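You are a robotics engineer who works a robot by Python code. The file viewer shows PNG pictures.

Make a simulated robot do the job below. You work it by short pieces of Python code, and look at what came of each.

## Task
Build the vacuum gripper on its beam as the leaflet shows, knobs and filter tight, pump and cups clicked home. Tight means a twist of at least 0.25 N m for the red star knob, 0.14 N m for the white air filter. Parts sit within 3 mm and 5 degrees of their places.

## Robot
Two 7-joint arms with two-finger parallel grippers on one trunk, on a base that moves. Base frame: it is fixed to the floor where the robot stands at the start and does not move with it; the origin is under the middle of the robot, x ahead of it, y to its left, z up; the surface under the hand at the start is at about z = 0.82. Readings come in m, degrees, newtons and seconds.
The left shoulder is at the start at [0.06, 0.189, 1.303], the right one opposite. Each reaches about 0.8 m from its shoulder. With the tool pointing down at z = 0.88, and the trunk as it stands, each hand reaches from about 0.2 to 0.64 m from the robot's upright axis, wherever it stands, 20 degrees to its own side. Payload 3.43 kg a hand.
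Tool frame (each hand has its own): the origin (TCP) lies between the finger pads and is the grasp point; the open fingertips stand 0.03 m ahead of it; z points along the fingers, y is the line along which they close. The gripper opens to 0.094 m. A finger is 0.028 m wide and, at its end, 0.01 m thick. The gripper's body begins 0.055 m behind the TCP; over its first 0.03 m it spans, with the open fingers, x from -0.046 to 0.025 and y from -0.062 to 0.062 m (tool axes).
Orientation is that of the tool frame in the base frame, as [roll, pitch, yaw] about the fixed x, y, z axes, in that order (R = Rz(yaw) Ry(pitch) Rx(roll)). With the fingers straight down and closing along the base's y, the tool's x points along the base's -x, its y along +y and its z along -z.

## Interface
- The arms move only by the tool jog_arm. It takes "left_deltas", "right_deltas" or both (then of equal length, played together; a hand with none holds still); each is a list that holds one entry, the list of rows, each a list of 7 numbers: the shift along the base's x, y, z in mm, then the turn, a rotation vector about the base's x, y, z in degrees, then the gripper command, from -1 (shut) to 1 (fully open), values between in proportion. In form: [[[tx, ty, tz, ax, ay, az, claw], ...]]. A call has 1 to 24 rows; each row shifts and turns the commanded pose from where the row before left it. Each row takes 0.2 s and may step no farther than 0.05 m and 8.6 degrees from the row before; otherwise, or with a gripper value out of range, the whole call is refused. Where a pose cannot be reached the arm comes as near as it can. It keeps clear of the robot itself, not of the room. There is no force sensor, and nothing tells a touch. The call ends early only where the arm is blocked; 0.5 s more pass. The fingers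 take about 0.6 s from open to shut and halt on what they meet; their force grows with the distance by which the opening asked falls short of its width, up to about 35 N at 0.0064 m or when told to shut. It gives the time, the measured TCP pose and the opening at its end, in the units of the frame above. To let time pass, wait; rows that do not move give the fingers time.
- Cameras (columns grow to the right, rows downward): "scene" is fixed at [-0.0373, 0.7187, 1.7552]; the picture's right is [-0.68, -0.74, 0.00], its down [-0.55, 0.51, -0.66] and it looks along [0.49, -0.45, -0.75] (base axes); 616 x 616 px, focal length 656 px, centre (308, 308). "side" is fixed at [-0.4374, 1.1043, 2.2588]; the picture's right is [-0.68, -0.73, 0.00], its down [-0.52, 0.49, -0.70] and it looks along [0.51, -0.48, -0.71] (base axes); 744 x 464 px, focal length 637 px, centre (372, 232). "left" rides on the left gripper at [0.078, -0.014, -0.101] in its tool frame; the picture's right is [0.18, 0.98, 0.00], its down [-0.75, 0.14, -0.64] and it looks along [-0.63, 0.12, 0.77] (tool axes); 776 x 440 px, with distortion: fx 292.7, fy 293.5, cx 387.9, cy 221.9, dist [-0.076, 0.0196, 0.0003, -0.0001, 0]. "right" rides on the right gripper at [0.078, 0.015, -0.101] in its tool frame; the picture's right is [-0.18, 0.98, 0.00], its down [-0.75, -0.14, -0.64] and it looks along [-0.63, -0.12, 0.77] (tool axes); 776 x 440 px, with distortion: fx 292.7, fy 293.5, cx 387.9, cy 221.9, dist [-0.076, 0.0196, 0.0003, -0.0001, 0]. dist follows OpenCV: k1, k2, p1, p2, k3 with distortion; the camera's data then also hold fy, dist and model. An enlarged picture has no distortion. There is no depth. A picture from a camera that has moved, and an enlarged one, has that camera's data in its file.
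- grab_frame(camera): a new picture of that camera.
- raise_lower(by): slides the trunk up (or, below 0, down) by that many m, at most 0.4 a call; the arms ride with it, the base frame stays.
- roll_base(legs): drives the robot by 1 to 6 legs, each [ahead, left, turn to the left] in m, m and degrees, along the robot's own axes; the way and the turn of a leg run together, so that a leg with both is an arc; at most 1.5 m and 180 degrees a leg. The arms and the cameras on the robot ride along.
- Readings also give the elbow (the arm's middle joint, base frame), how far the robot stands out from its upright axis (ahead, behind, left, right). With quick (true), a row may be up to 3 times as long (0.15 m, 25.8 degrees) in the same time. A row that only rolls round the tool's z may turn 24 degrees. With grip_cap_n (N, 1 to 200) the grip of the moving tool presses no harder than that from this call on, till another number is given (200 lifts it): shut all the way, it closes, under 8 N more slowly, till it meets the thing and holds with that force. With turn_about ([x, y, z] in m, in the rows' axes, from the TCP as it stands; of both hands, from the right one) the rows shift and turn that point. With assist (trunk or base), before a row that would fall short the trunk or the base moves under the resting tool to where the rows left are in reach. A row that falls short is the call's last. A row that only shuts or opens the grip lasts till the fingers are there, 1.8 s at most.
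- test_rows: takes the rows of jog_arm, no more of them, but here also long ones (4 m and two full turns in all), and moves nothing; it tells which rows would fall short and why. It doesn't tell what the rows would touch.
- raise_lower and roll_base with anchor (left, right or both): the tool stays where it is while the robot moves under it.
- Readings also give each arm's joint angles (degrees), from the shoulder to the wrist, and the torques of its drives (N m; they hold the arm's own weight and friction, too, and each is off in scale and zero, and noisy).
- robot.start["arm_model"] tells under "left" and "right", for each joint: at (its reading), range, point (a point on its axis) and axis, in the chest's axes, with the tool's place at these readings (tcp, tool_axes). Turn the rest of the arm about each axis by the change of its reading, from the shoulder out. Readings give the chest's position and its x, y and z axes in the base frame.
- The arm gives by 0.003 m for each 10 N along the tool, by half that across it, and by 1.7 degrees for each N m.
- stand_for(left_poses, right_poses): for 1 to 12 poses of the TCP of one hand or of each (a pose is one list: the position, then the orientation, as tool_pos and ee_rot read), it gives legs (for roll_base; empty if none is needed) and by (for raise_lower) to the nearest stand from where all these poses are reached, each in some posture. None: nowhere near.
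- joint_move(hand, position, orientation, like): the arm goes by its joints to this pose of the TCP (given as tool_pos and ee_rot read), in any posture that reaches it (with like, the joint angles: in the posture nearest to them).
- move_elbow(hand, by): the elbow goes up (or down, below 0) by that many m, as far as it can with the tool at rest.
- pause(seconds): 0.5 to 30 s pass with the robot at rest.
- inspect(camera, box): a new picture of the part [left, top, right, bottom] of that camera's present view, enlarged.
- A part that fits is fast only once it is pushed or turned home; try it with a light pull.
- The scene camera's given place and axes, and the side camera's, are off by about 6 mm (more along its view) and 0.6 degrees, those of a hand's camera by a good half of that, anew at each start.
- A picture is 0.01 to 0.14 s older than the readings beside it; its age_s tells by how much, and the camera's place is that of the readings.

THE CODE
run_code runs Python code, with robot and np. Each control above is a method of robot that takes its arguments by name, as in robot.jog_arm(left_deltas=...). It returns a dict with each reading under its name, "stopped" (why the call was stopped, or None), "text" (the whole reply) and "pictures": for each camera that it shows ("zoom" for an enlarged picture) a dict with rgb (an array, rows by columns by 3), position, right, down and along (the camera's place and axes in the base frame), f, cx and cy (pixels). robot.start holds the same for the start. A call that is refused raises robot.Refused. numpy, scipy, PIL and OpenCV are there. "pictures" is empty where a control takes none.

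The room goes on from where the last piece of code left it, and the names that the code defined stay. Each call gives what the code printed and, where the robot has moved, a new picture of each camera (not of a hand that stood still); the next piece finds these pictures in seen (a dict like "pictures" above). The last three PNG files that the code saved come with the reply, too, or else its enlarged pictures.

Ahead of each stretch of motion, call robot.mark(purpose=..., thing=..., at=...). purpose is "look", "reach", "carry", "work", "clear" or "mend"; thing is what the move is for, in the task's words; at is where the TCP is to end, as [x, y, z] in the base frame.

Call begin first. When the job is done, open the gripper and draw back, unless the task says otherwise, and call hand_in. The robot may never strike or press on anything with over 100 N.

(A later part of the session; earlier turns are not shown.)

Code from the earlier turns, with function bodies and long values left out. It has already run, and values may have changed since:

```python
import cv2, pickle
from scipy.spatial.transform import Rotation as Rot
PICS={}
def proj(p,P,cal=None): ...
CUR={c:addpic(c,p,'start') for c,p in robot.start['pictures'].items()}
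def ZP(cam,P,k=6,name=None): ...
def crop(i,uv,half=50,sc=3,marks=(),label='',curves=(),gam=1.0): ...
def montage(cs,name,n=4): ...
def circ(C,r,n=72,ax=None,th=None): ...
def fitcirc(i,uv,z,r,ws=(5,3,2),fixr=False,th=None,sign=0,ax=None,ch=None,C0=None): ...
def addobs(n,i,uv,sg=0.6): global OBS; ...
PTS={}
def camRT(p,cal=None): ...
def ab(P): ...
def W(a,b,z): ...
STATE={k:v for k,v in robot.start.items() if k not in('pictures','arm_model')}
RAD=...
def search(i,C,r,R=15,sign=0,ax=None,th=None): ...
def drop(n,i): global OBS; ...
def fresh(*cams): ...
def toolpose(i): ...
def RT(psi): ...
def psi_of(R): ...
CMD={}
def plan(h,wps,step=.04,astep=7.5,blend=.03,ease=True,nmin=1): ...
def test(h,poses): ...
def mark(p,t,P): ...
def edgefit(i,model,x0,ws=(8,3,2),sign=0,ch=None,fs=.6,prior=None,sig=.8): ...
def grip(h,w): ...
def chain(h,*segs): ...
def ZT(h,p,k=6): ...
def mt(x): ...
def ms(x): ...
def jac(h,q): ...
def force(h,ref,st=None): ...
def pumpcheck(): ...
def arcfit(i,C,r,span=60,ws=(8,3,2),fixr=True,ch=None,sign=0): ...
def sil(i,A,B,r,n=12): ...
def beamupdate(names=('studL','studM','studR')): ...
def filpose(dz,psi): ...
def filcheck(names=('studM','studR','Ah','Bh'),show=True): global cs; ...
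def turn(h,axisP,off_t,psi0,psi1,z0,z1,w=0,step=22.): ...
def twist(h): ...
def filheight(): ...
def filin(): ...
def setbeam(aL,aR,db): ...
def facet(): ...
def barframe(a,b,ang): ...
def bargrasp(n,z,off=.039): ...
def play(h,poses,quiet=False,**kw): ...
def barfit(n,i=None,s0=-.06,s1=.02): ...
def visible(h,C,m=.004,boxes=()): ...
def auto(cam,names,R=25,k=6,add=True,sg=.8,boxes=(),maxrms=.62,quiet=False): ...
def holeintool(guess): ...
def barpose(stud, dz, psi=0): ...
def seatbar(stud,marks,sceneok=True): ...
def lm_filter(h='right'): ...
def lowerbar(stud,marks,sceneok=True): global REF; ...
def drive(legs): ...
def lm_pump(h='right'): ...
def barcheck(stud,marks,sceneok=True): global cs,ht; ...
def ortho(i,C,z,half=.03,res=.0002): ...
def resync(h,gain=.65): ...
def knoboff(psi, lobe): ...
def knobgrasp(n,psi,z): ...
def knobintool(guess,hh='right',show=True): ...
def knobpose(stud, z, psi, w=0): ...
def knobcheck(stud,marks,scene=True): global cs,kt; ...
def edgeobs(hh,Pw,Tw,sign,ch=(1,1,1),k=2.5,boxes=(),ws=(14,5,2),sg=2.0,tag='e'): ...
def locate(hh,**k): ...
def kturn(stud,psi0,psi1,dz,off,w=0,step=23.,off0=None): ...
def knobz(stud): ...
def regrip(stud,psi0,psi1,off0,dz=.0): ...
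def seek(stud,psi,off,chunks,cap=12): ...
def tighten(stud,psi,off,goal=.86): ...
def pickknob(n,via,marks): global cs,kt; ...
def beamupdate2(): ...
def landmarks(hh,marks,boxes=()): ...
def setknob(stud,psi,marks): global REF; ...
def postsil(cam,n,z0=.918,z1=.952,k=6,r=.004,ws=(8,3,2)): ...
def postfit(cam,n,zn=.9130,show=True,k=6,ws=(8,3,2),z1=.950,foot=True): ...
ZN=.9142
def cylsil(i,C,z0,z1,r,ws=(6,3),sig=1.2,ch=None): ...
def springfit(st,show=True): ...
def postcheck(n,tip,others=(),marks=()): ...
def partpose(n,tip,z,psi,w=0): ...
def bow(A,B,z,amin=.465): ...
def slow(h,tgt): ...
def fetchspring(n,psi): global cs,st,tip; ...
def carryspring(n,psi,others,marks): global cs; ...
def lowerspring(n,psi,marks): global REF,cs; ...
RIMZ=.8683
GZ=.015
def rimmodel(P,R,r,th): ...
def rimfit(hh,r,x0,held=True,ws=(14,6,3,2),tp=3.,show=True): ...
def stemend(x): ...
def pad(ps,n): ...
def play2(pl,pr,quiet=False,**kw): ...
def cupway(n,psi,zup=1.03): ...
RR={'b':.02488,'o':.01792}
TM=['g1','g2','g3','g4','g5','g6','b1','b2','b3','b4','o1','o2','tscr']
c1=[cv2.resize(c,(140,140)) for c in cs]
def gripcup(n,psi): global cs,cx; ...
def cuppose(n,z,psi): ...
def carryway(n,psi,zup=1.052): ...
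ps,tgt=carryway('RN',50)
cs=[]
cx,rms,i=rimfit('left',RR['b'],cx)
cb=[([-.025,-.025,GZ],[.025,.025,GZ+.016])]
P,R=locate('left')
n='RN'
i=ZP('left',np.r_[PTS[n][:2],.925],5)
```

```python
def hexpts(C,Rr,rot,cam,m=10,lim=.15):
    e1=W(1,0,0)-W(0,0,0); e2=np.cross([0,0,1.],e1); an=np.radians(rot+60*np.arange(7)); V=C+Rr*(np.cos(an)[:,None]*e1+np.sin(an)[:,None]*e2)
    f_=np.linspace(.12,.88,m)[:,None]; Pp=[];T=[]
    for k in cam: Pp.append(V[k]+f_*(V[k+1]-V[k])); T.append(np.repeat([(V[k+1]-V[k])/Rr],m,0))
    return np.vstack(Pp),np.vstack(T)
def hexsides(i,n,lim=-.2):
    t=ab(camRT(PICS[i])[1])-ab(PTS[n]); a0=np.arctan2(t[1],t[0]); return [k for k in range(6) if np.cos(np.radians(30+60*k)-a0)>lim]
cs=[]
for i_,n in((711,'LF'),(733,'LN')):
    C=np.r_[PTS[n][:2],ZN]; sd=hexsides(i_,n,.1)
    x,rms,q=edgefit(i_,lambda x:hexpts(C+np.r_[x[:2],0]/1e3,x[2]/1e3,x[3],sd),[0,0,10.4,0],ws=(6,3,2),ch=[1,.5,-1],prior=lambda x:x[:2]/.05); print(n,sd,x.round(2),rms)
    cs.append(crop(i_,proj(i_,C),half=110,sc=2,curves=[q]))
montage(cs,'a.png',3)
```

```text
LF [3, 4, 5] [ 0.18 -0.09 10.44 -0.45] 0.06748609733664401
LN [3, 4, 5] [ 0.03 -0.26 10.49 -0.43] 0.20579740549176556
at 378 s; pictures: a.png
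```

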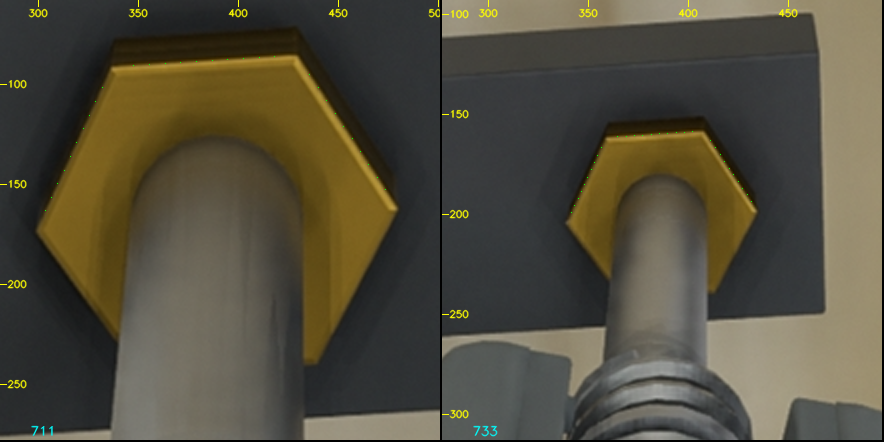

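```python
HR=.01052
def nutfit(hh,n,add=True,ws=(12,5,2),k=6):
    C=np.r_[PTS[n][:2],ZN]; i=ZP(hh,C,k); sd=hexsides(i,n,-.12); rot={'L':-.45,'M':0,'R':0}[n[0]]
    x,rms,q=edgefit(i,lambda x:hexpts(C+np.r_[x,0]/1e3,HR,rot,sd),[0,0],ws=ws,ch=[1,.5,-1.5],sign=SGH)
    Cf=C+np.r_[x,0]/1e3; PTS[n+'f']=C
    if add and rms<.7: addobs(n+'f',i,proj(i,Cf),.7)
    cs.append(crop(i,proj(i,C),half=110,sc=1.5,curves=[q],label=n)); print('nut',n,sd,((ab(Cf)-ab(C))*1e3).round(2)[:2],'rms',round(rms,2)); return i,Cf
def knobobs(hh,n):
    i=ZP(hh,PTS[n],6); uv=search(i,PTS[n],RAD[n],28); f=fitcirc(i,uv,PTS[n][2],RAD[n],ws=(2.5,2),fixr=True)
    if f['rms']<.62: addobs(n,i,f['uv'],.8)
    cs.append(crop(i,f['uv'],half=55,sc=3,curves=[f['curve']],label=n)); print(n,((ab(f['C'])-ab(PTS[n]))*1e3).round(2)[:2],'rms',round(f['rms'],2)); return i,f
cs=[]
for SGH in(1,-1): nutfit('left','RN',add=False)
knobobs('left','KR')
montage(cs,'a.png',3)
```

```text
nut RN [2, 3, 4, 5] [-0.24 -1.03] rms 0.23
nut RN [2, 3, 4, 5] [-0.76  0.95] rms 0.21
KR [-0.44 -0.41] rms 0.25
at 378 s; pictures: a.png
```

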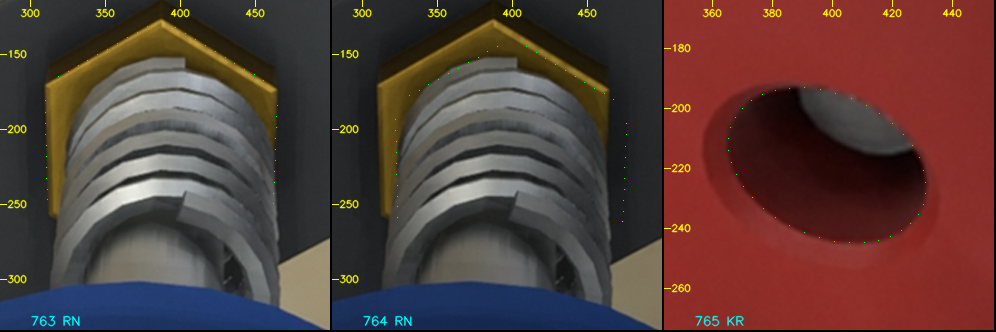

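```python
SGH=1; cs=[]
nutfit('left','RN'); P,R=locate('left'); d=((ab(P+R@stemend(cx))-ab(PTS['RN']))*1e3); print('stem end - post tip',d.round(2))
assert np.hypot(*d[:2])<1.6
resync('left',.7); REF=STATE
mark('carry','blue cup',cuppose('RN',.947,50)[0])
play('left',[cuppose('RN',z,50) for z in(.959,.956,.953,.950,.947)]); F=force('left',REF); fresh('left','scene')
cs=[]; cx1,rms,i=rimfit('left',RR['b'],cx); nutfit('left','RN'); knobobs('left','KR'); P,R=locate('left'); print('stem end - post tip',((ab(P+R@stemend(cx1))-ab(PTS['RN']))*1e3).round(2))
j=ZP('scene',np.r_[PTS['RN'][:2],.95],6); cs.append(crop(j,proj(j,np.r_[PTS['RN'][:2],.95]),half=170,sc=1))
montage([cv2.resize(c,(330,330)) for c in cs],'a.png',4)
```

```text
nut RN [2, 3, 4, 5] [-0.25 -1.03] rms 0.25
locate left [ 403.27 -249.7  1013.43] 49.88 [0.13 0.1 ] sd [0.27 0.27 0.33] res [('KR', 1.3), ('RNf', 1.0)] []
stem end - post tip [0.71 0.83 6.07]
resync left [ 0.26  0.35 -0.71] [ 0.15 -0.08 -0.12]
t=379.2 left cmd [ 402.7 -250.4  998.2] 50.0 read-cmd [-1.1 -1.1  1.1] 0.0 [ 0.36 -0.04] w 0.0476 q [-48.0, 31.9, 42.9, 86.1, -0.9, 18.8, 108.0] tau [-0.63, -11.38, -7.23, -1.76, 0.15, 0.22, -0.04]
  force on tool (a,b,z) [ 3.2 -1.   2.2] Mz 0.0 dtau [-0.74  0.99  1.78  1.14  0.19  0.25 -0.01]
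rim left [-0.26  0.06 15.33 -0.28 -0.09] rms 0.23
nut RN [2, 3, 4, 5] [-0.13 -1.47] rms 0.29
KR [ 0.12 -0.76] rms 0.37
locate left [ 402.26 -250.02  998.86] 49.91 [ 0.29 -0.03] sd [0.26 0.27 0.31] res [('RNf', 1.1), ('KR', 1.6)] []
stem end - post tip [-0.12  0.55 -8.67]
at 379 s; pictures: scene, left, side, a.png
```

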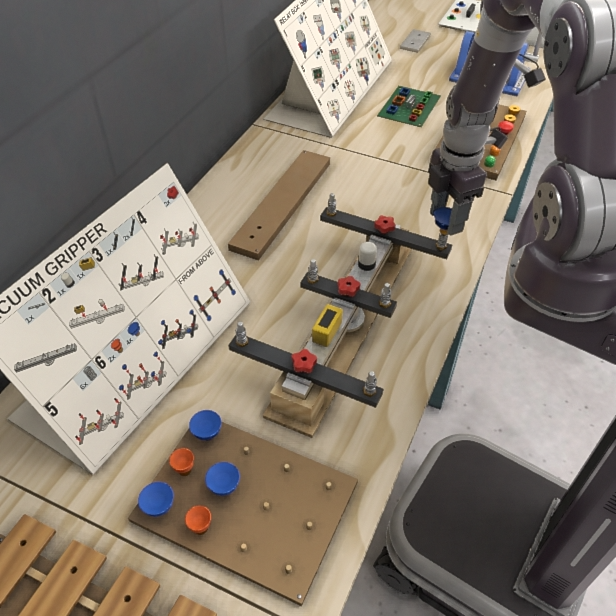

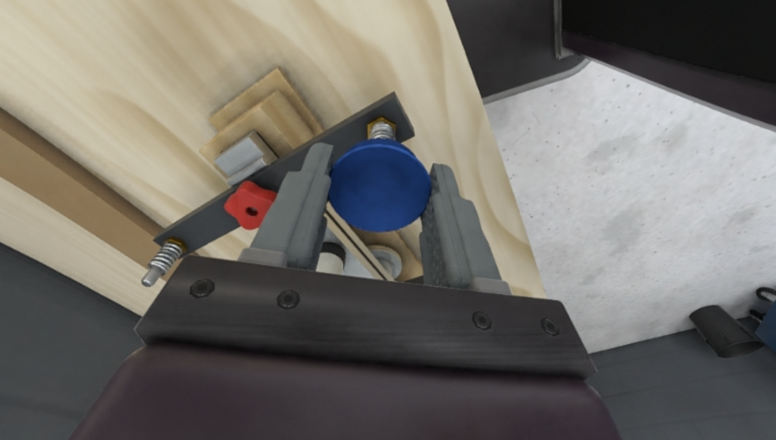

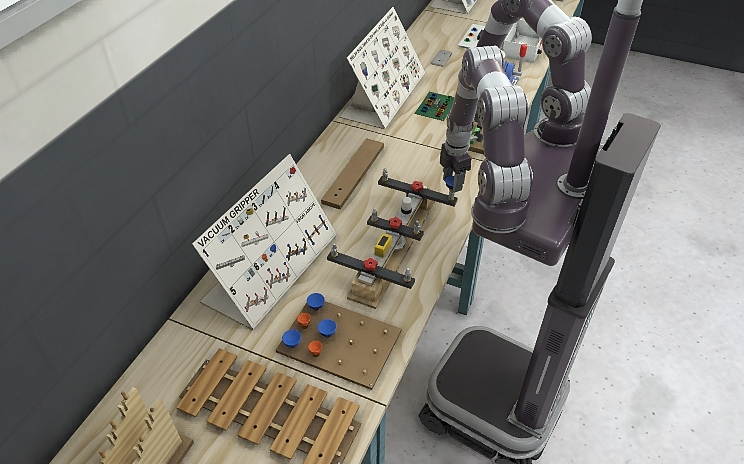

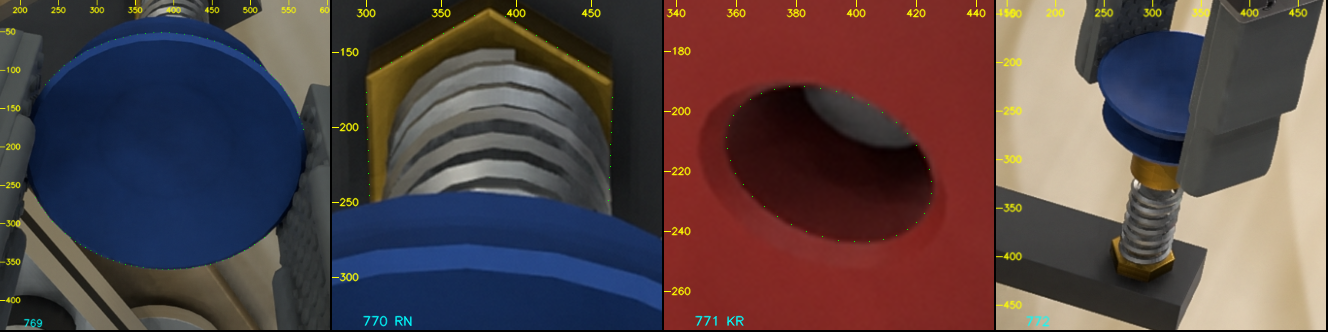

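```python
play('left',[cuppose('RN',.9448,50)],quiet=True)
mark('clear','blue cup',CMD['left']['P']+[0,0,.04])
play('left',grip('left',.062)); fresh('left','scene')
cs=[]; nutfit('left','RN'); knobobs('left','KR'); P,R=locate('left')
x,rms,i=rimfit('left',RR['b'],cx+[-1,0,2,0,0],held=False,ws=(25,12,5,2))
print('rim',(ab(P+R@x[:3]/1e3)*1e3).round(2),'stem end',(ab(P+R@stemend(x))*1e3).round(2))
j=ZP('scene',np.r_[PTS['RN'][:2],.95],6); cs.append(crop(j,proj(j,np.r_[PTS['RN'][:2],.95]),half=170,sc=1))
montage([cv2.resize(c,(330,330)) for c in cs],'a.png',4)
```

```text
t=380.3 left cmd [ 402.7 -250.4  996. ] 50.0 read-cmd [-1.8 -0.6 -0.9] 0.1 [0.42 0.04] w 0.0628 q [-48.1, 32.3, 43.0, 85.8, -1.0, 18.6, 108.2] tau [0.5, -12.32, -8.58, -2.68, 0.07, -0.11, -0.05]
nut RN [2, 3, 4, 5] [0.5 0.6] rms 0.23
KR [6.48 1.48] rms 0.53
locate left [ 403.08 -247.7   988.95] 49.95 [0.28 0.11] sd [0.27 0.27 0.38] res [('RNf', 1.3), ('KR', 3.0)] []
rim left [-1.38 -0.99 16.46 -0.23  0.02] rms 0.22
rim [ 404.8  -247.24  972.49] stem end [ 404.86 -247.09  936.49]
at 380 s; pictures: scene, left, side, a.png
```

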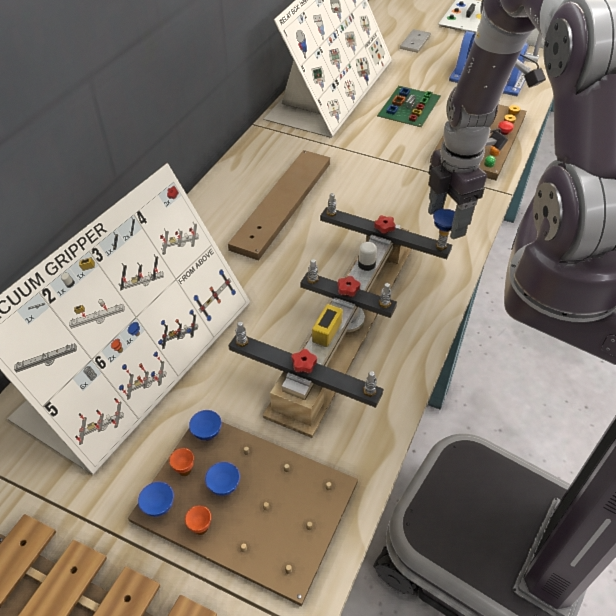

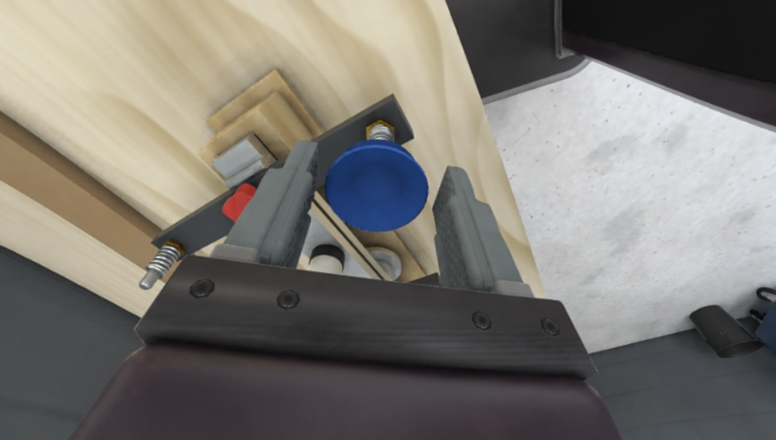

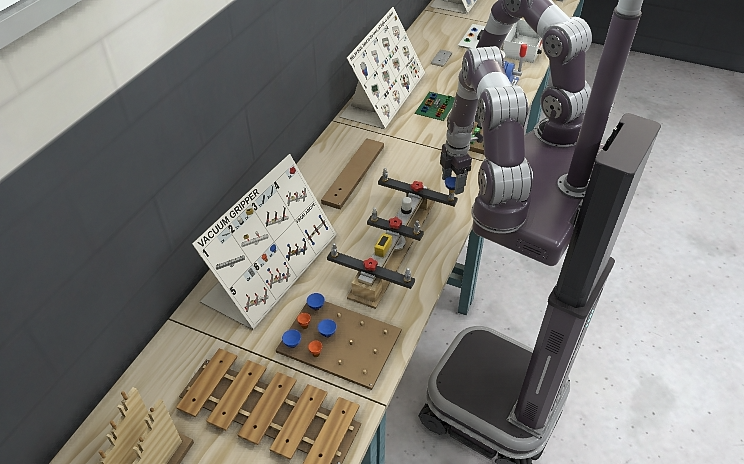

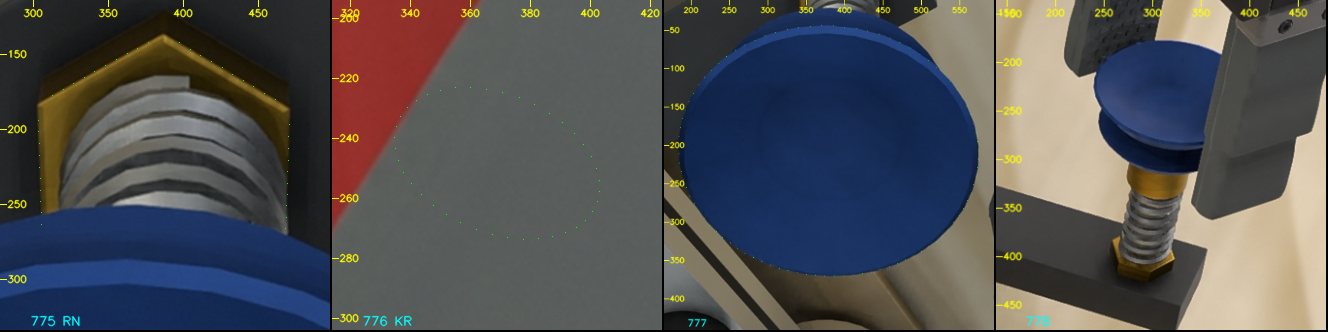

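```python
drop('KR',776); P,R=locate('left')
print('rim',(ab(P+R@x[:3]/1e3)*1e3).round(2),'stem end',(ab(P+R@stemend(x))*1e3).round(2))
def cupheight(n,z0=.979,cam='scene',ws=(8,3,2),a=None):
    r=RR['o' if n[0]=='M' else 'b']; C=np.r_[PTS[n][:2],z0]; i=ZP(cam,C-[0,0,.03],6)
    t=camRT(PICS[i])[1]-C; a0=np.arctan2(t[1],t[0]); th=a0+np.radians(np.linspace(0,356,90) if a is None else np.array(a)); T=np.stack([-np.sin(th),np.cos(th),0*th],1); w=np.array([-np.sin(a0),np.cos(a0),0])
    x,rms,q=edgefit(i,lambda x:(circ(C+[0,0,x[0]/1e3]+w*x[1]/1e3,r,th=th),T),[0,0],ws=ws)
    Cn=np.r_[PTS[n][:2],ZN]; sd=hexsides(i,n,.05)
    y,rms2,q2=edgefit(i,lambda y:hexpts(Cn+[0,0,y[0]/1e3]+w*y[1]/1e3,HR,0,sd),[0,0],ws=(3,2),ch=[1,.5,-1.5],sign=1)
    th2=a0+np.radians(np.linspace(-60,60,24)); T2=np.stack([-np.sin(th2),np.cos(th2),0*th2],1)
    cs.append(crop(i,proj(i,C-[0,0,.03]),half=int(max(90,np.ptp(np.vstack([q,q2]),axis=0).max()*.62)),sc=2,curves=[q,q2],label=n))
    print(n,cam,'rim z',round(z0*1e3+x[0],2),'lat',round(x[1],2),'rms',round(rms,2),'| nut z',round(ZN*1e3+y[0],2),'lat',round(y[1],2),round(rms2,2),'| rim over nut',round(z0*1e3+x[0]-ZN*1e3-y[0],2))
    return z0*1e3+x[0]-ZN*1e3-y[0]
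cs=[]; cupheight('RN'); montage(cs,'a.png',2)
```

```text
locate left [ 401.37 -250.08  995.83] 50.07 [0.38 0.07] sd [0.25 0.33 0.59] res [('RNf', 0.0)] []
rim [ 403.13 -249.63  979.38] stem end [ 403.24 -249.51  943.38]
RN scene rim z 979.52 lat -0.1 rms 0.27 | nut z 914.0 lat 0.14 0.1 | rim over nut 65.52
at 380 s; pictures: a.png
```

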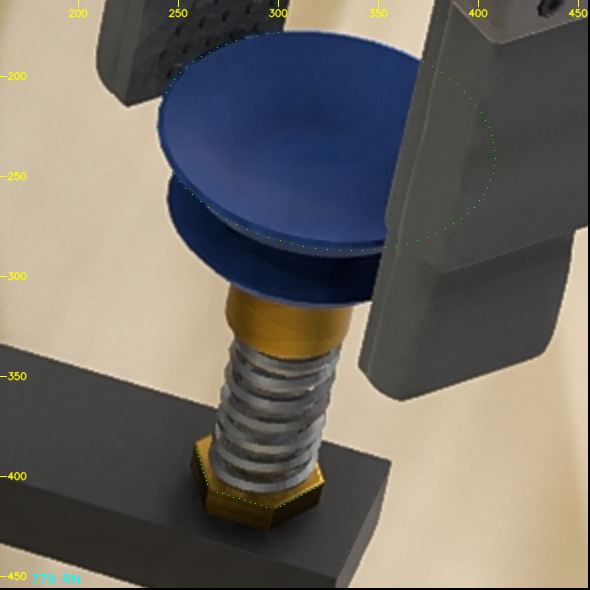

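```python
def hovercheck(n):
    global cs
    fresh('left'); cs=[]
    auto('left',TM,maxrms=.95); P,R=locate('left'); cs=[]
    x,rms,i=rimfit('left',RR[n[0]],np.r_[R.T@(PTS[n]-P)*1e3,0,0],held=False); e=R.T@(PTS[n]-P)*1e3; print('expected',e.round(2))
    assert np.abs(x[:3]-e).max()<1.2 and np.hypot(*x[:2])<3.5 and rms<.6
ps,tgt=cupway('b1',50,1.045); test('left',ps); print(np.array([(ab(p[0])*1e3).round(0) for p in ps[:5]]))
mark('reach','blue cup',tgt)
play('left',ps); hovercheck('b1'); c1=cs
gripcup('b1',50); montage(c1+cs,'b.png',2)
```

```text
22 rows: every row is in reach
[[ 403. -250. 1017.]
 [ 409. -235. 1040.]
 [ 424. -201. 1044.]
 [ 440. -166. 1045.]
 [ 455. -131. 1045.]]
t=385.5 left cmd [619.8 246.4 907.3] 50.0 read-cmd [ 1.7  1.1 -0.4] -0.1 [-0.09  0.21] w 0.0617 q [32.9, 63.5, 29.9, 57.6, -0.5, 28.9, 26.4] tau [-0.06, -16.04, -9.2, -3.41, -0.05, -0.07, 0.0]
left g1#781 rms 0.38 d[ 2.1 -1.6]; g3#782 rms 0.32 d[ 2.  -2.6]; g5#783 rms 0.55 d[ 1.8 -3.3]; g6#784 rms 0.54 d[ 3.1 -3.5]; b1#785 rms 0.29 d[-0.7 -1.7]; b3#786 rms 0.40 d[ 0.5 -2.6]; o2#787 rms 0.31 d[ 1.3 -3.7]
locate left [621.47 247.01 906.8 ] 49.94 [-0.14  0.19] sd [0.17 0.2  0.21] res [('g1', 1.1), ('g3', 0.5), ('g5', 1.6), ('g6', 0.8), ('b1', 1.7), ('b3', 2.7), ('o2', 2.3)] []
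rim left [ 1.25  0.7  38.71  0.17 -0.09] rms 0.23
expected [ 1.55  0.78 38.51]
resync left [ 1.69  0.56 -0.5 ] [ 0.12  0.2  -0.06]
t=387.6 left cmd [619.8 246.4 883.3] 50.0 read-cmd [-1.5  0.6 -0.6] -0.1 [ 0.17 -0.27] w 0.0476 q [33.3, 67.7, 29.5, 54.9, 0.5, 27.8, 25.1] tau [0.18, -16.5, -8.6, -3.27, -0.01, -0.18, -0.03]
locate left [618.79 247.15 883.23] 49.86 [ 0.12 -0.25] sd [0.21 0.19 0.24] res [('g1', 0.3), ('g3', 1.0), ('g5', 0.6), ('b3', 0.3)] []
rim left [ 0.22  0.08 14.77  1.22 -0.04] rms 0.2
rim by height 14.93 stem end [ 0.2  -0.68 50.76]
at 388 s; pictures: scene, left, side, b.png
```

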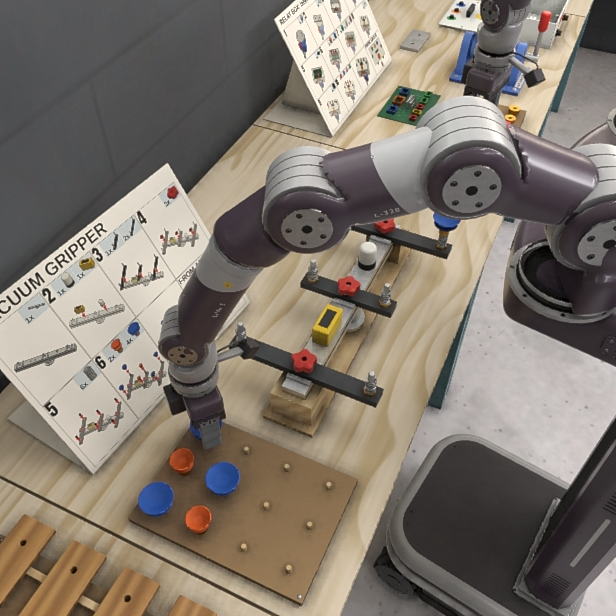

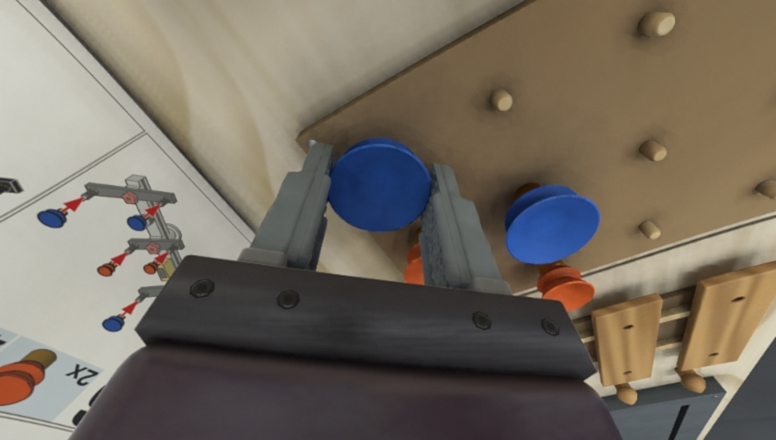

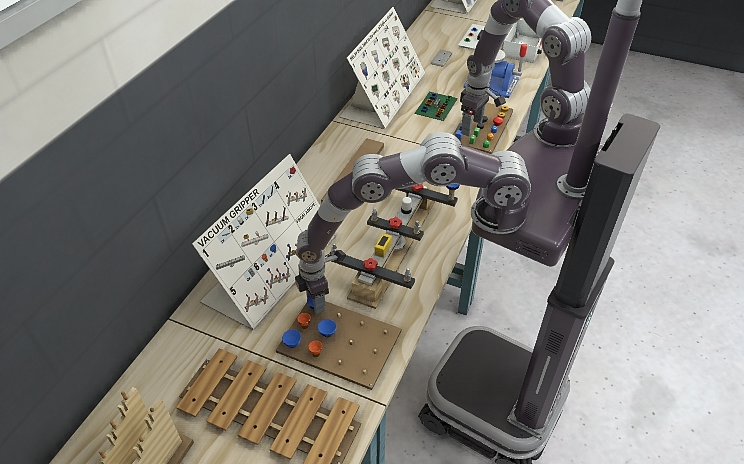

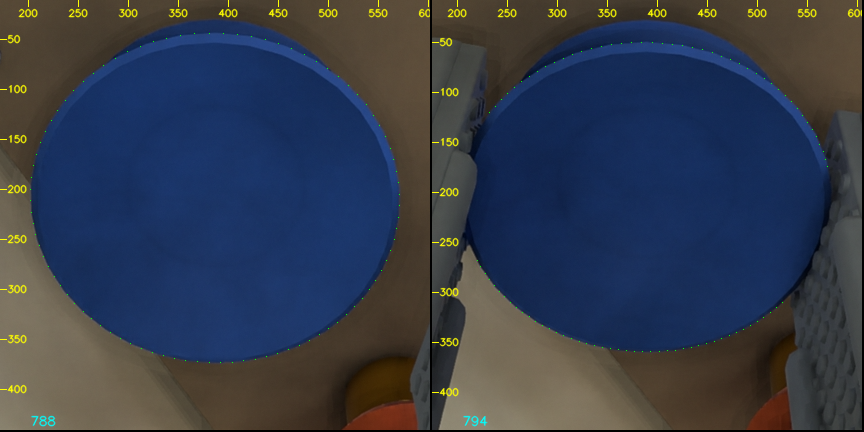

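```python
def cuppose(n,z,psi):
    R=RT(psi)@Rot.from_rotvec(np.radians([cx[3],cx[4],0])).as_matrix().T; return (np.r_[PTS[n][:2],z]-R@stemend(cx),R,0)
def carryway(n,psi,zup=1.052):
    tgt,Rt,_=cuppose(n,.9635,psi); p0=psi_of(CMD['left']['R']); A=CMD['left']['P']
    wps=[(np.r_[A[:2],1.0],p0,None)]+[(P_,p0+(psi-p0)*f_,None) for P_,f_ in bow(A,tgt,zup)]+[(tgt+[0,0,.012],Rt,None)]
    return chain('left',lambda:plan('left',[(A+[0,0,.014],None,None)],step=.009,ease=False),lambda:plan('left',wps,blend=.025,step=.038),slow('left',tgt)),tgt
def knobvis(hh,n):
    return visible(hh,PTS[n],.0005,[([-.022,-.022,GZ],[.022,.022,GZ+.016])])
def cupcheck(n,r,knobs):
    global cs,cx
    fresh('left','scene'); cs=[]; x,rms,i=rimfit('left',r,cx); assert rms<.6; cx=x
    nutfit('left',n)
    for k in knobs:
        if knobvis('left',k): knobobs('left',k)
    P,R=locate('left'); d=(ab(P+R@stemend(cx))-ab(PTS[n]))*1e3; ax=R@Rot.from_rotvec(np.radians([cx[3],cx[4],0])).apply([0,0,1.])
    print('stem end - post tip',d.round(2),'cup lean',np.degrees(ab(ax)[:2]).round(2))
    montage([cv2.resize(c,(260,260)) for c in cs],'a.png',5); return d
ps,tgt=carryway('RF',50); test('left',ps)
mark('carry','blue cup',tgt)
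play('left',ps); d=cupcheck('RF',RR['b'],['KR'])
```

```text
24 rows: every row is in reach
t=393.5 left cmd [ 626.9 -250.2 1014.3] 50.0 read-cmd [-1.1  0.3  2. ] -0.1 [-0.84  0.71] w 0.0476 q [-26.9, 61.6, 18.7, 50.9, -0.1, 49.8, 86.0] tau [0.04, -17.86, -10.71, -4.76, -0.04, 0.04, -0.02]
rim left [ 0.13  0.09 14.92  1.25 -0.09] rms 0.19
nut RF [2, 3, 4, 5] [ 0.62 -0.03] rms 0.26
KR [0.83 0.02] rms 0.46
locate left [ 626.59 -248.79 1015.46] 49.98 [-0.81  0.74] sd [0.26 0.25 0.2 ] res [('RFf', 0.2), ('KR', 0.2)] []
stem end - post tip [-0.1   1.48  8.35] cup lean [0.2  0.01]
at 394 s; pictures: scene, left, side, a.png
```

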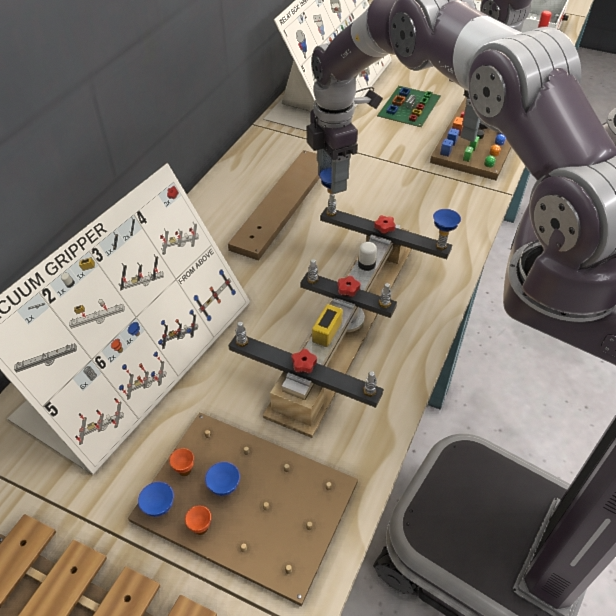

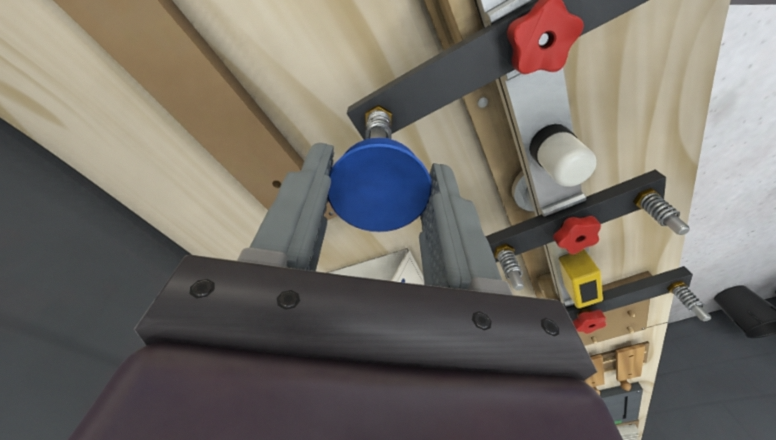

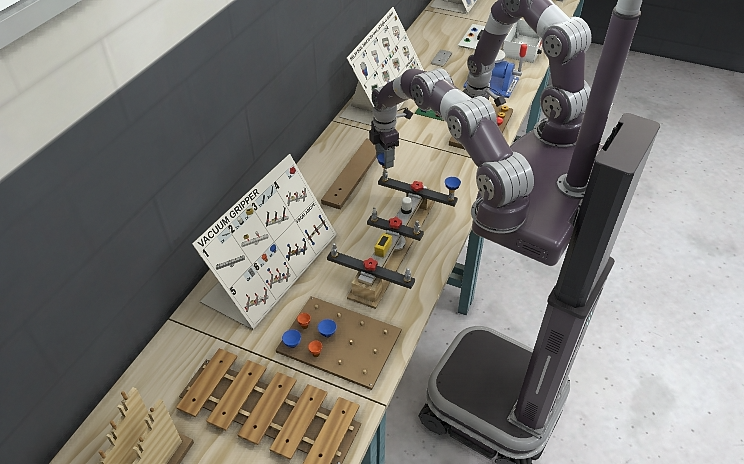

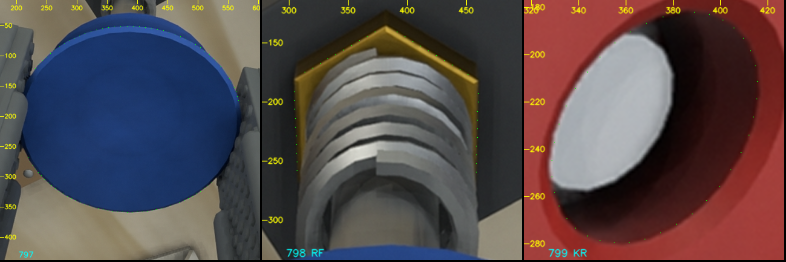

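```python
def lowercup(n,psi,r,knobs,thing):
    global REF
    resync('left',.75); REF=STATE
    mark('carry',thing,cuppose(n,.945,psi)[0])
    play('left',[cuppose(n,z,psi) for z in(.960,.957,.954,.950,.947,.9448)]); F=force('left',REF)
    return cupcheck(n,r,knobs),F
d,F=lowercup('RF',50,RR['b'],['KR'],'blue cup')
```

```text
resync left [-0.32  1.4   1.19] [ 0.06 -0.15 -0.03]
t=395.0 left cmd [ 626.9 -250.3  995.7] 50.0 read-cmd [-1.7 -1.5  1.1] -0.1 [-0.64  0.8 ] w 0.0476 q [-27.2, 64.5, 18.6, 49.2, -0.3, 48.6, 86.4] tau [-0.81, -16.29, -9.69, -4.05, 0.24, 0.24, 0.04]
  force on tool (a,b,z) [1.3 1.2 2.2] Mz -0.06 dtau [-0.85  1.57  1.02  0.71  0.28  0.2   0.06]
rim left [ 0.12  0.09 14.93  1.43 -2.18] rms 0.2
nut RF [2, 3, 4, 5] [-0.53 -0.78] rms 0.24
KR [-0.28 -0.57] rms 0.52
locate left [ 625.65 -251.08  996.  ] 49.95 [-0.6   0.87] sd [0.25 0.23 0.18] res [('RFf', 0.3), ('KR', 0.3)] []
stem end - post tip [  0.09   0.23 -11.09] cup lean [1.89 1.61]
at 395 s; pictures: scene, left, side, a.png
```

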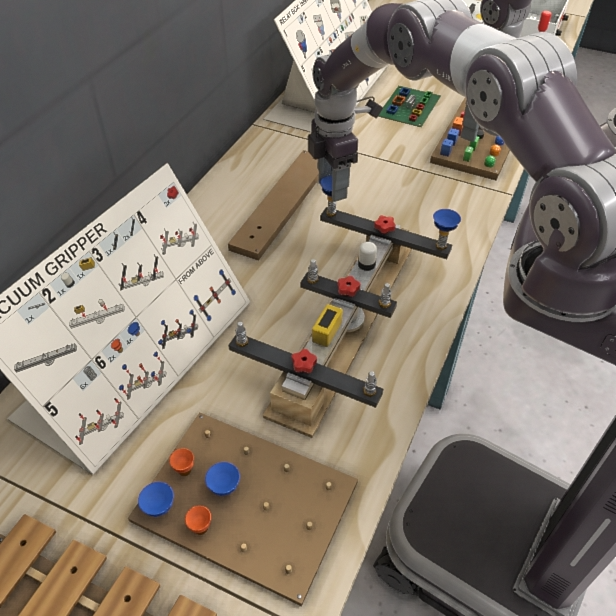

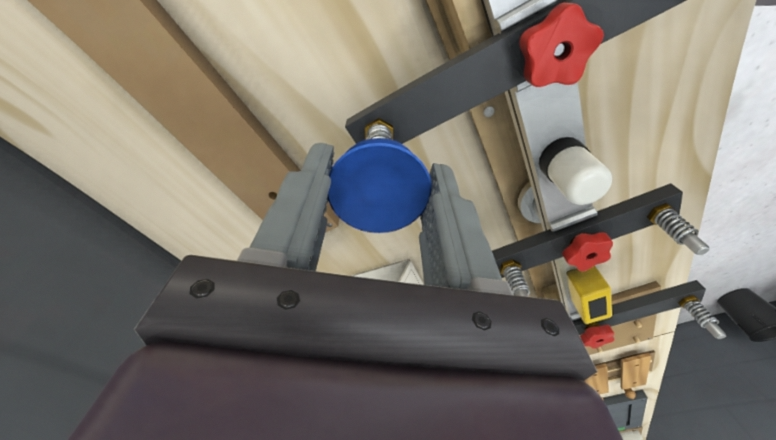

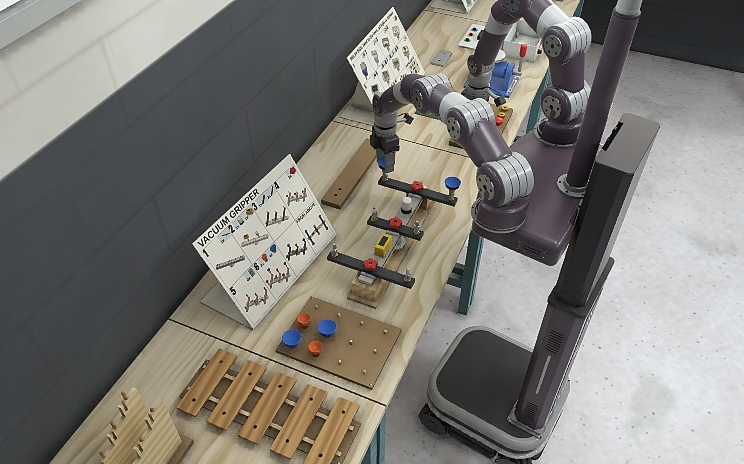

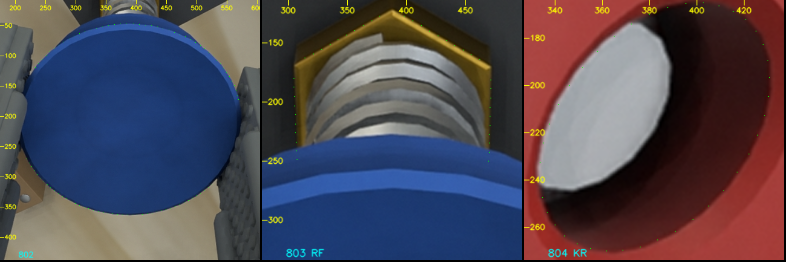

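```python
mark('clear','blue cup',CMD['left']['P']+[0,0,.04])
play('left',grip('left',.062),quiet=True)
ps,tgt=cupway('b3',50,1.045); test('left',ps); print(np.array([(ab(p[0])*1e3).round(0) for p in ps[:4]]))
mark('reach','blue cup',tgt)
play('left',ps); hovercheck('b3'); c1=cs
gripcup('b3',50); c1+=cs
fresh('scene'); cs=[]; cupheight('RN'); cupheight('RF')
montage([cv2.resize(c,(330,330)) for c in c1+cs],'b.png',4)
```

```text
23 rows: every row is in reach
[[ 627. -250. 1017.]
 [ 625. -234. 1040.]
 [ 620. -199. 1044.]
 [ 615. -161. 1045.]]
t=401.1 left cmd [549.8 314.1 907.3] 50.0 read-cmd [-1.4 -2.4 -0.6] 0.1 [0.06 0.08] w 0.0615 q [45.0, 57.9, 34.6, 64.6, 0.1, 22.7, 13.9] tau [-0.08, -15.69, -8.67, -2.64, 0.0, -0.1, -0.04]
left g3#806 rms 0.51 d[ 1.4 -0. ]; g4#807 rms 0.37 d[ 1.8 -0.4]; g5#808 rms 0.50 d[ 1.4 -0.2]; g6#809 rms 0.65 d[ 1.6 -0.4]; b3#810 rms 0.48 d[ 1.5 -0. ]; tscr#811 rms 0.24 d[ 1.7 -0.5]
locate left [548.71 311.78 906.53] 49.95 [-0.01  0.03] sd [0.18 0.2  0.2 ] res [('g3', 1.6), ('g4', 1.7), ('g5', 0.3), ('g6', 0.4), ('b3', 1.0), ('tscr', 0.1)] []
rim left [-2.79  0.54 38.55 -0.01 -0.04] rms 0.2
expected [-2.5   0.68 38.24]
resync left [-1.08 -2.37 -0.77] [ 0.03  0.02 -0.05]
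t=403.2 left cmd [549.8 314.1 883.3] 50.0 read-cmd [-0.4  0.4 -0.9] 0.1 [0.2  0.09] w 0.0479 q [45.1, 62.8, 33.7, 61.0, 0.2, 22.3, 13.7] tau [0.04, -15.04, -8.64, -2.97, -0.11, -0.04, 0.02]
locate left [549.67 315.16 881.75] 50.15 [0.   0.24] sd [0.17 0.22 0.23] res [('g3', 6.9), ('g4', 2.0), ('g5', 0.5), ('g6', 2.7), ('tscr', 1.3)] []
rim left [-0.66  0.06 15.47  0.08 -0.21] rms 0.23
rim by height 13.45 stem end [-0.79  0.01 51.47]
RN scene rim z 979.74 lat -0.58 rms 0.69 | nut z 914.01 lat 0.15 0.06 | rim over nut 65.73
RF scene rim z 979.76 lat -1.13 rms 0.74 | nut z 914.7 lat -0.78 0.56 | rim over nut 65.06
at 403 s; pictures: scene, left, side, b.png
```

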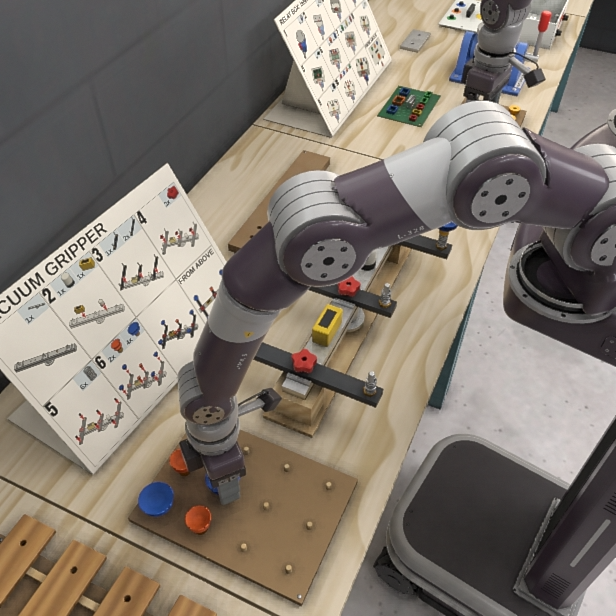

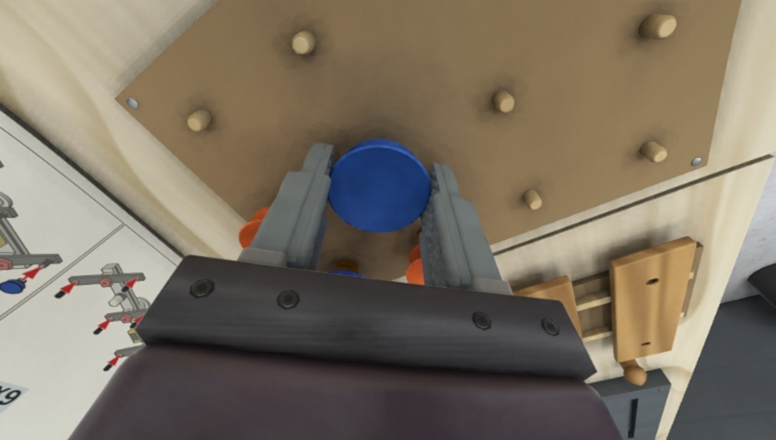

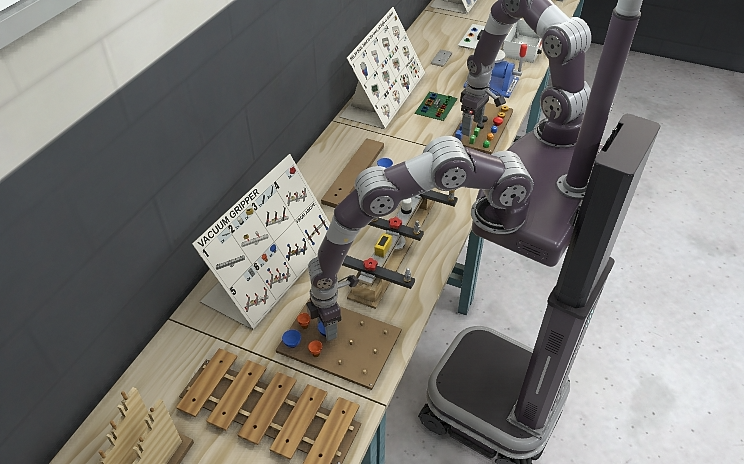

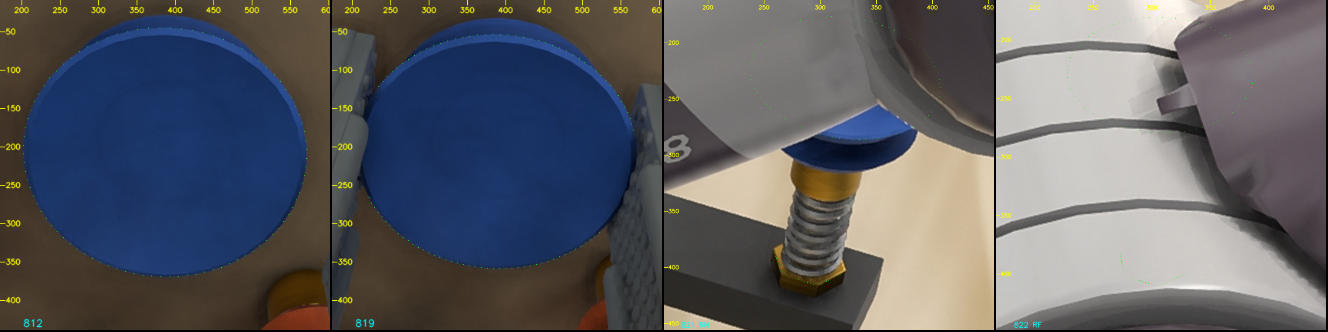

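```python
CMD['left']['P'][2]=.8833
pl,tgt=carryway('LF',50); test('left',pl)
RZ=.9794; tr=np.r_[PTS['RN'][:2],RZ+.039]; A=CMD['right']['P']
pr=chain('right',lambda:plan('right',[(np.r_[A[:2]+(tr[:2]-A[:2])*.8,1.055],-10,.063),(tr+[0,0,.012],-10,.062)],blend=.025,step=.024),slow('right',tr)); test('right',pr)
pr=[grip('right',CMD['right']['w'])[0]]*max(0,len(pl)-len(pr))+pr
mark('carry','blue cup',tgt)
play2(pl,pr); d=cupcheck('LF',RR['b'],['KL'])
fresh('right'); cs=[]; nutfit('right','RN'); P,R=locate('right')
xr,rms,i=rimfit('right',RR['b'],np.r_[R.T@(np.r_[PTS['RN'][:2],RZ]-P)*1e3,0,0],held=False); print('rim',(ab(P+R@xr[:3]/1e3)*1e3).round(2))
montage([cv2.resize(c,(330,330)) for c in cs],'b.png',4)
```

```text
17 rows: every row is in reach
14 rows: every row is in reach
t=407.6 left cmd [ 627.3  107.8 1015. ] 50.0 read-cmd [-0.9  1.2  0.6] 0.0 [ 0.01 -0.14] w 0.0479 q [15.6, 39.6, 33.9, 76.4, 0.2, 30.0, 43.3] tau [-0.09, -14.87, -9.41, -3.23, -0.06, -0.12, -0.02]
t=407.6 right cmd [ 402.7 -250.2 1018.4] -10.0 read-cmd [ 0.8 -0.8  0. ] 0.3 [-0.12 -0.08] w 0.0618 q [-22.4, 16.2, 50.1, 107.4, -0.6, 6.3, 23.7] tau [1.06, -9.15, -6.99, -0.93, -0.11, -0.06, 0.4]
rim left [-0.79  0.09 15.64  0.05 -0.27] rms 0.18
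nut LF [2, 3, 4, 5] [ 0.39 -0.2 ] rms 0.24
KL [ 0.42 -0.09] rms 0.57
locate left [ 627.34  108.62 1016.14] 50.04 [-0.01 -0.13] sd [0.27 0.24 0.2 ] res [('LFf', 0.2), ('KL', 0.2)] []
stem end - post tip [0.29 0.93 8.3 ] cup lean [0.2  0.04]
nut RN [1, 2, 3] [-0.34 -1.46] rms 0.22
locate right [ 402.9  -249.58 1018.34] -9.67 [-0.12 -0.07] sd [0.32 0.28 0.55] res [('RNf', 0.2)] []
rim right [-0.72 -0.28 39.65 -0.18 -0.3 ] rms 0.18
rim [ 403.49 -250.03  978.68]
at 408 s; pictures: scene, right, left, side, a.png, b.png
```

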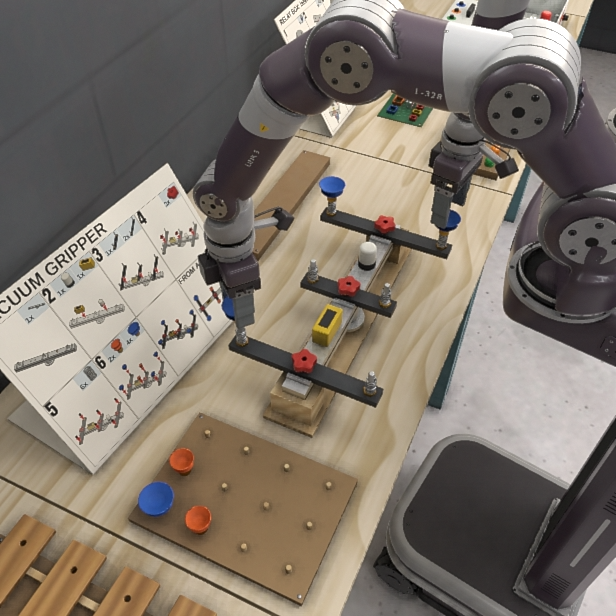

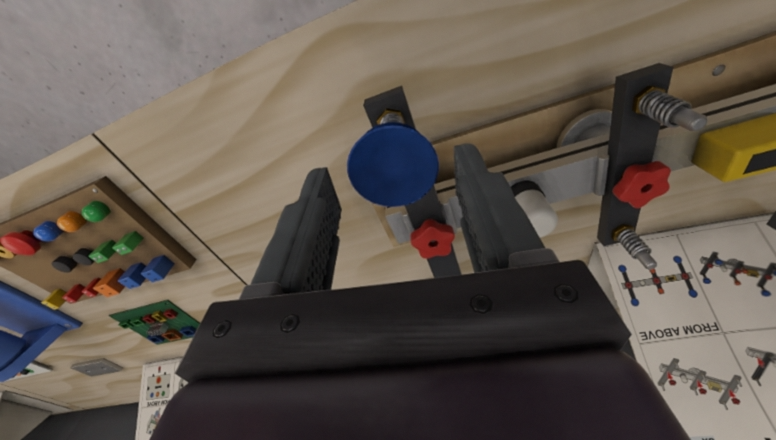

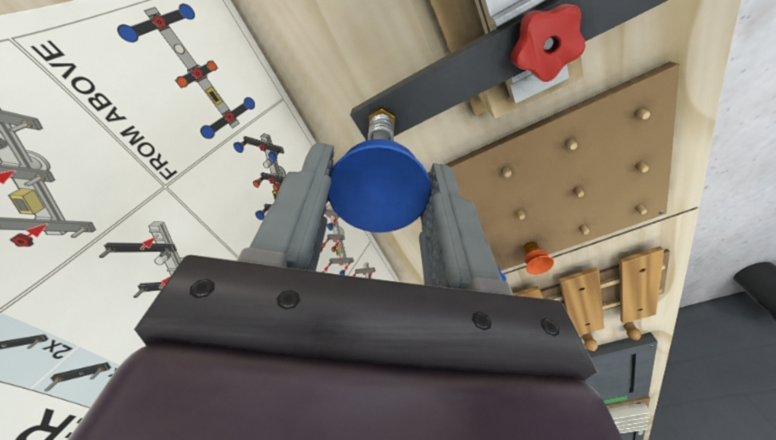

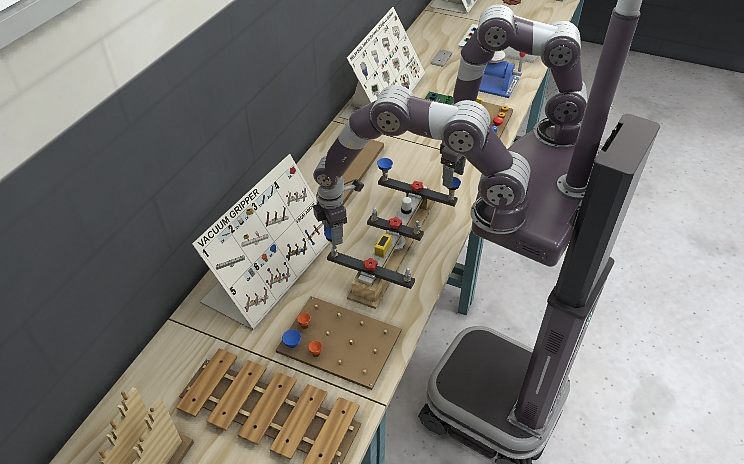

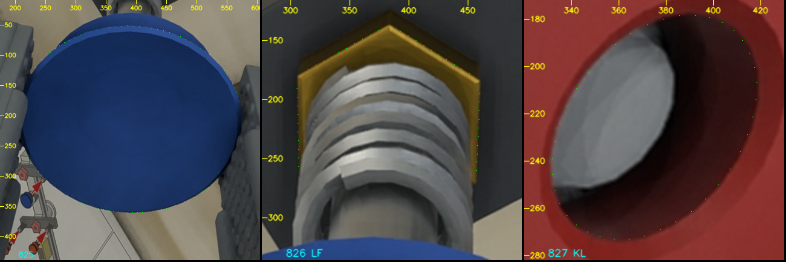

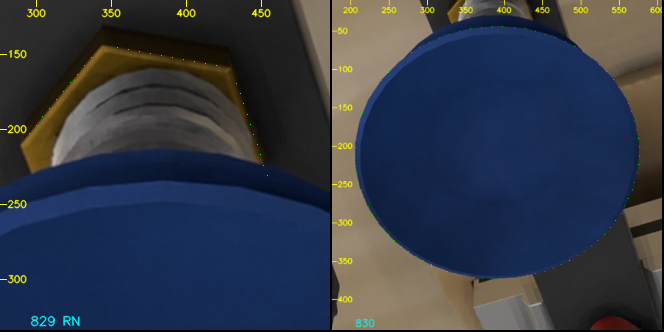

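```python
resync('left',.55); REF0=STATE
P,R=toolpose(CUR['right']); g=CMD['right']['P']+R@np.r_[xr[:2]*.7,xr[2]-15]/1e3
pl=[cuppose('LF',z,50) for z in(.960,.957,.954,.950,.947,.9445)]
pr=plan('right',[(g,-10,.057)],step=.0055); print(len(pr))
mark('carry','blue cup',pl[-1][0])
play2(pl,pr,quiet=True); REF1=STATE; force('left',REF0)
mark('reach','blue cup',g)
play('right',grip('right',0)); REF=STATE; force('right',REF1)
d=cupcheck('LF',RR['b'],['KL'])
def rightcheck(n,knobs=()):
    global cs,xr
    fresh('right'); cs=[]; nutfit('right',n)
    for k in knobs:
        if knobvis('right',k): knobobs('right',k)
    P,R=locate('right'); xr,rms,i=rimfit('right',RR['b'],np.r_[xr[:2]*0,15,0,0] if xr[2]>25 else xr); print('right rim',(ab(P+R@xr[:3]/1e3)*1e3).round(2),'stem end',(ab(P+R@stemend(xr))*1e3).round(2))
    montage([cv2.resize(c,(260,260)) for c in cs],'b.png',4)
rightcheck('RN',['KM'])
```

```text
resync left [0.05 0.79 1.17] [ 0.05 -0.18  0.05]
6
  force on tool (a,b,z) [-2.2 -0.6  0.9] Mz -0.02 dtau [ 0.16  0.4  -0.23 -0.47 -0.04  0.04  0.02]
t=410.3 right cmd [ 403.1 -250.5  993.7] -10.0 read-cmd [-0.7 -1.1  0.1] 0.2 [-0.21 -0.06] w 0.0472 q [-22.4, 21.0, 51.9, 104.0, -0.6, 3.3, 23.7] tau [1.37, -9.63, -6.8, -0.89, 0.02, -0.06, 0.35]
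  force on tool (a,b,z) [ 0.7 -0.1 -0.5] Mz 0.04 dtau [ 0.06 -0.32  0.13  0.09  0.12 -0.05 -0.03]
rim left [-0.79  0.1  15.64 -0.01 -0.22] rms 0.15
nut LF [2, 3, 4, 5] [ 0.35 -0.13] rms 0.24
KL [0.34 0.24] rms 0.63
locate left [627.83 108.55 996.1 ] 50.01 [-0.47 -0.31] sd [0.26 0.32 0.55] res [('LFf', 0.1)] []
stem end - post tip [  0.31   0.7  -11.74] cup lean [-0.34 -0.14]
nut RN [1, 2, 3] [-0.56 -0.63] rms 0.18
KM [-0.35 -0.05] rms 0.2
locate right [ 402.49 -249.87  992.97] -9.82 [-0.23 -0.1 ] sd [0.23 0.23 0.28] res [('RNf', 0.3), ('KM', 0.2)] []
rim right [-0.92 -0.02 13.82  0.04 -0.21] rms 0.19
right rim [ 403.34 -250.07  979.14] stem end [ 403.32 -250.18  943.14]
at 410 s; pictures: scene, right, left, side, a.png, b.png
```

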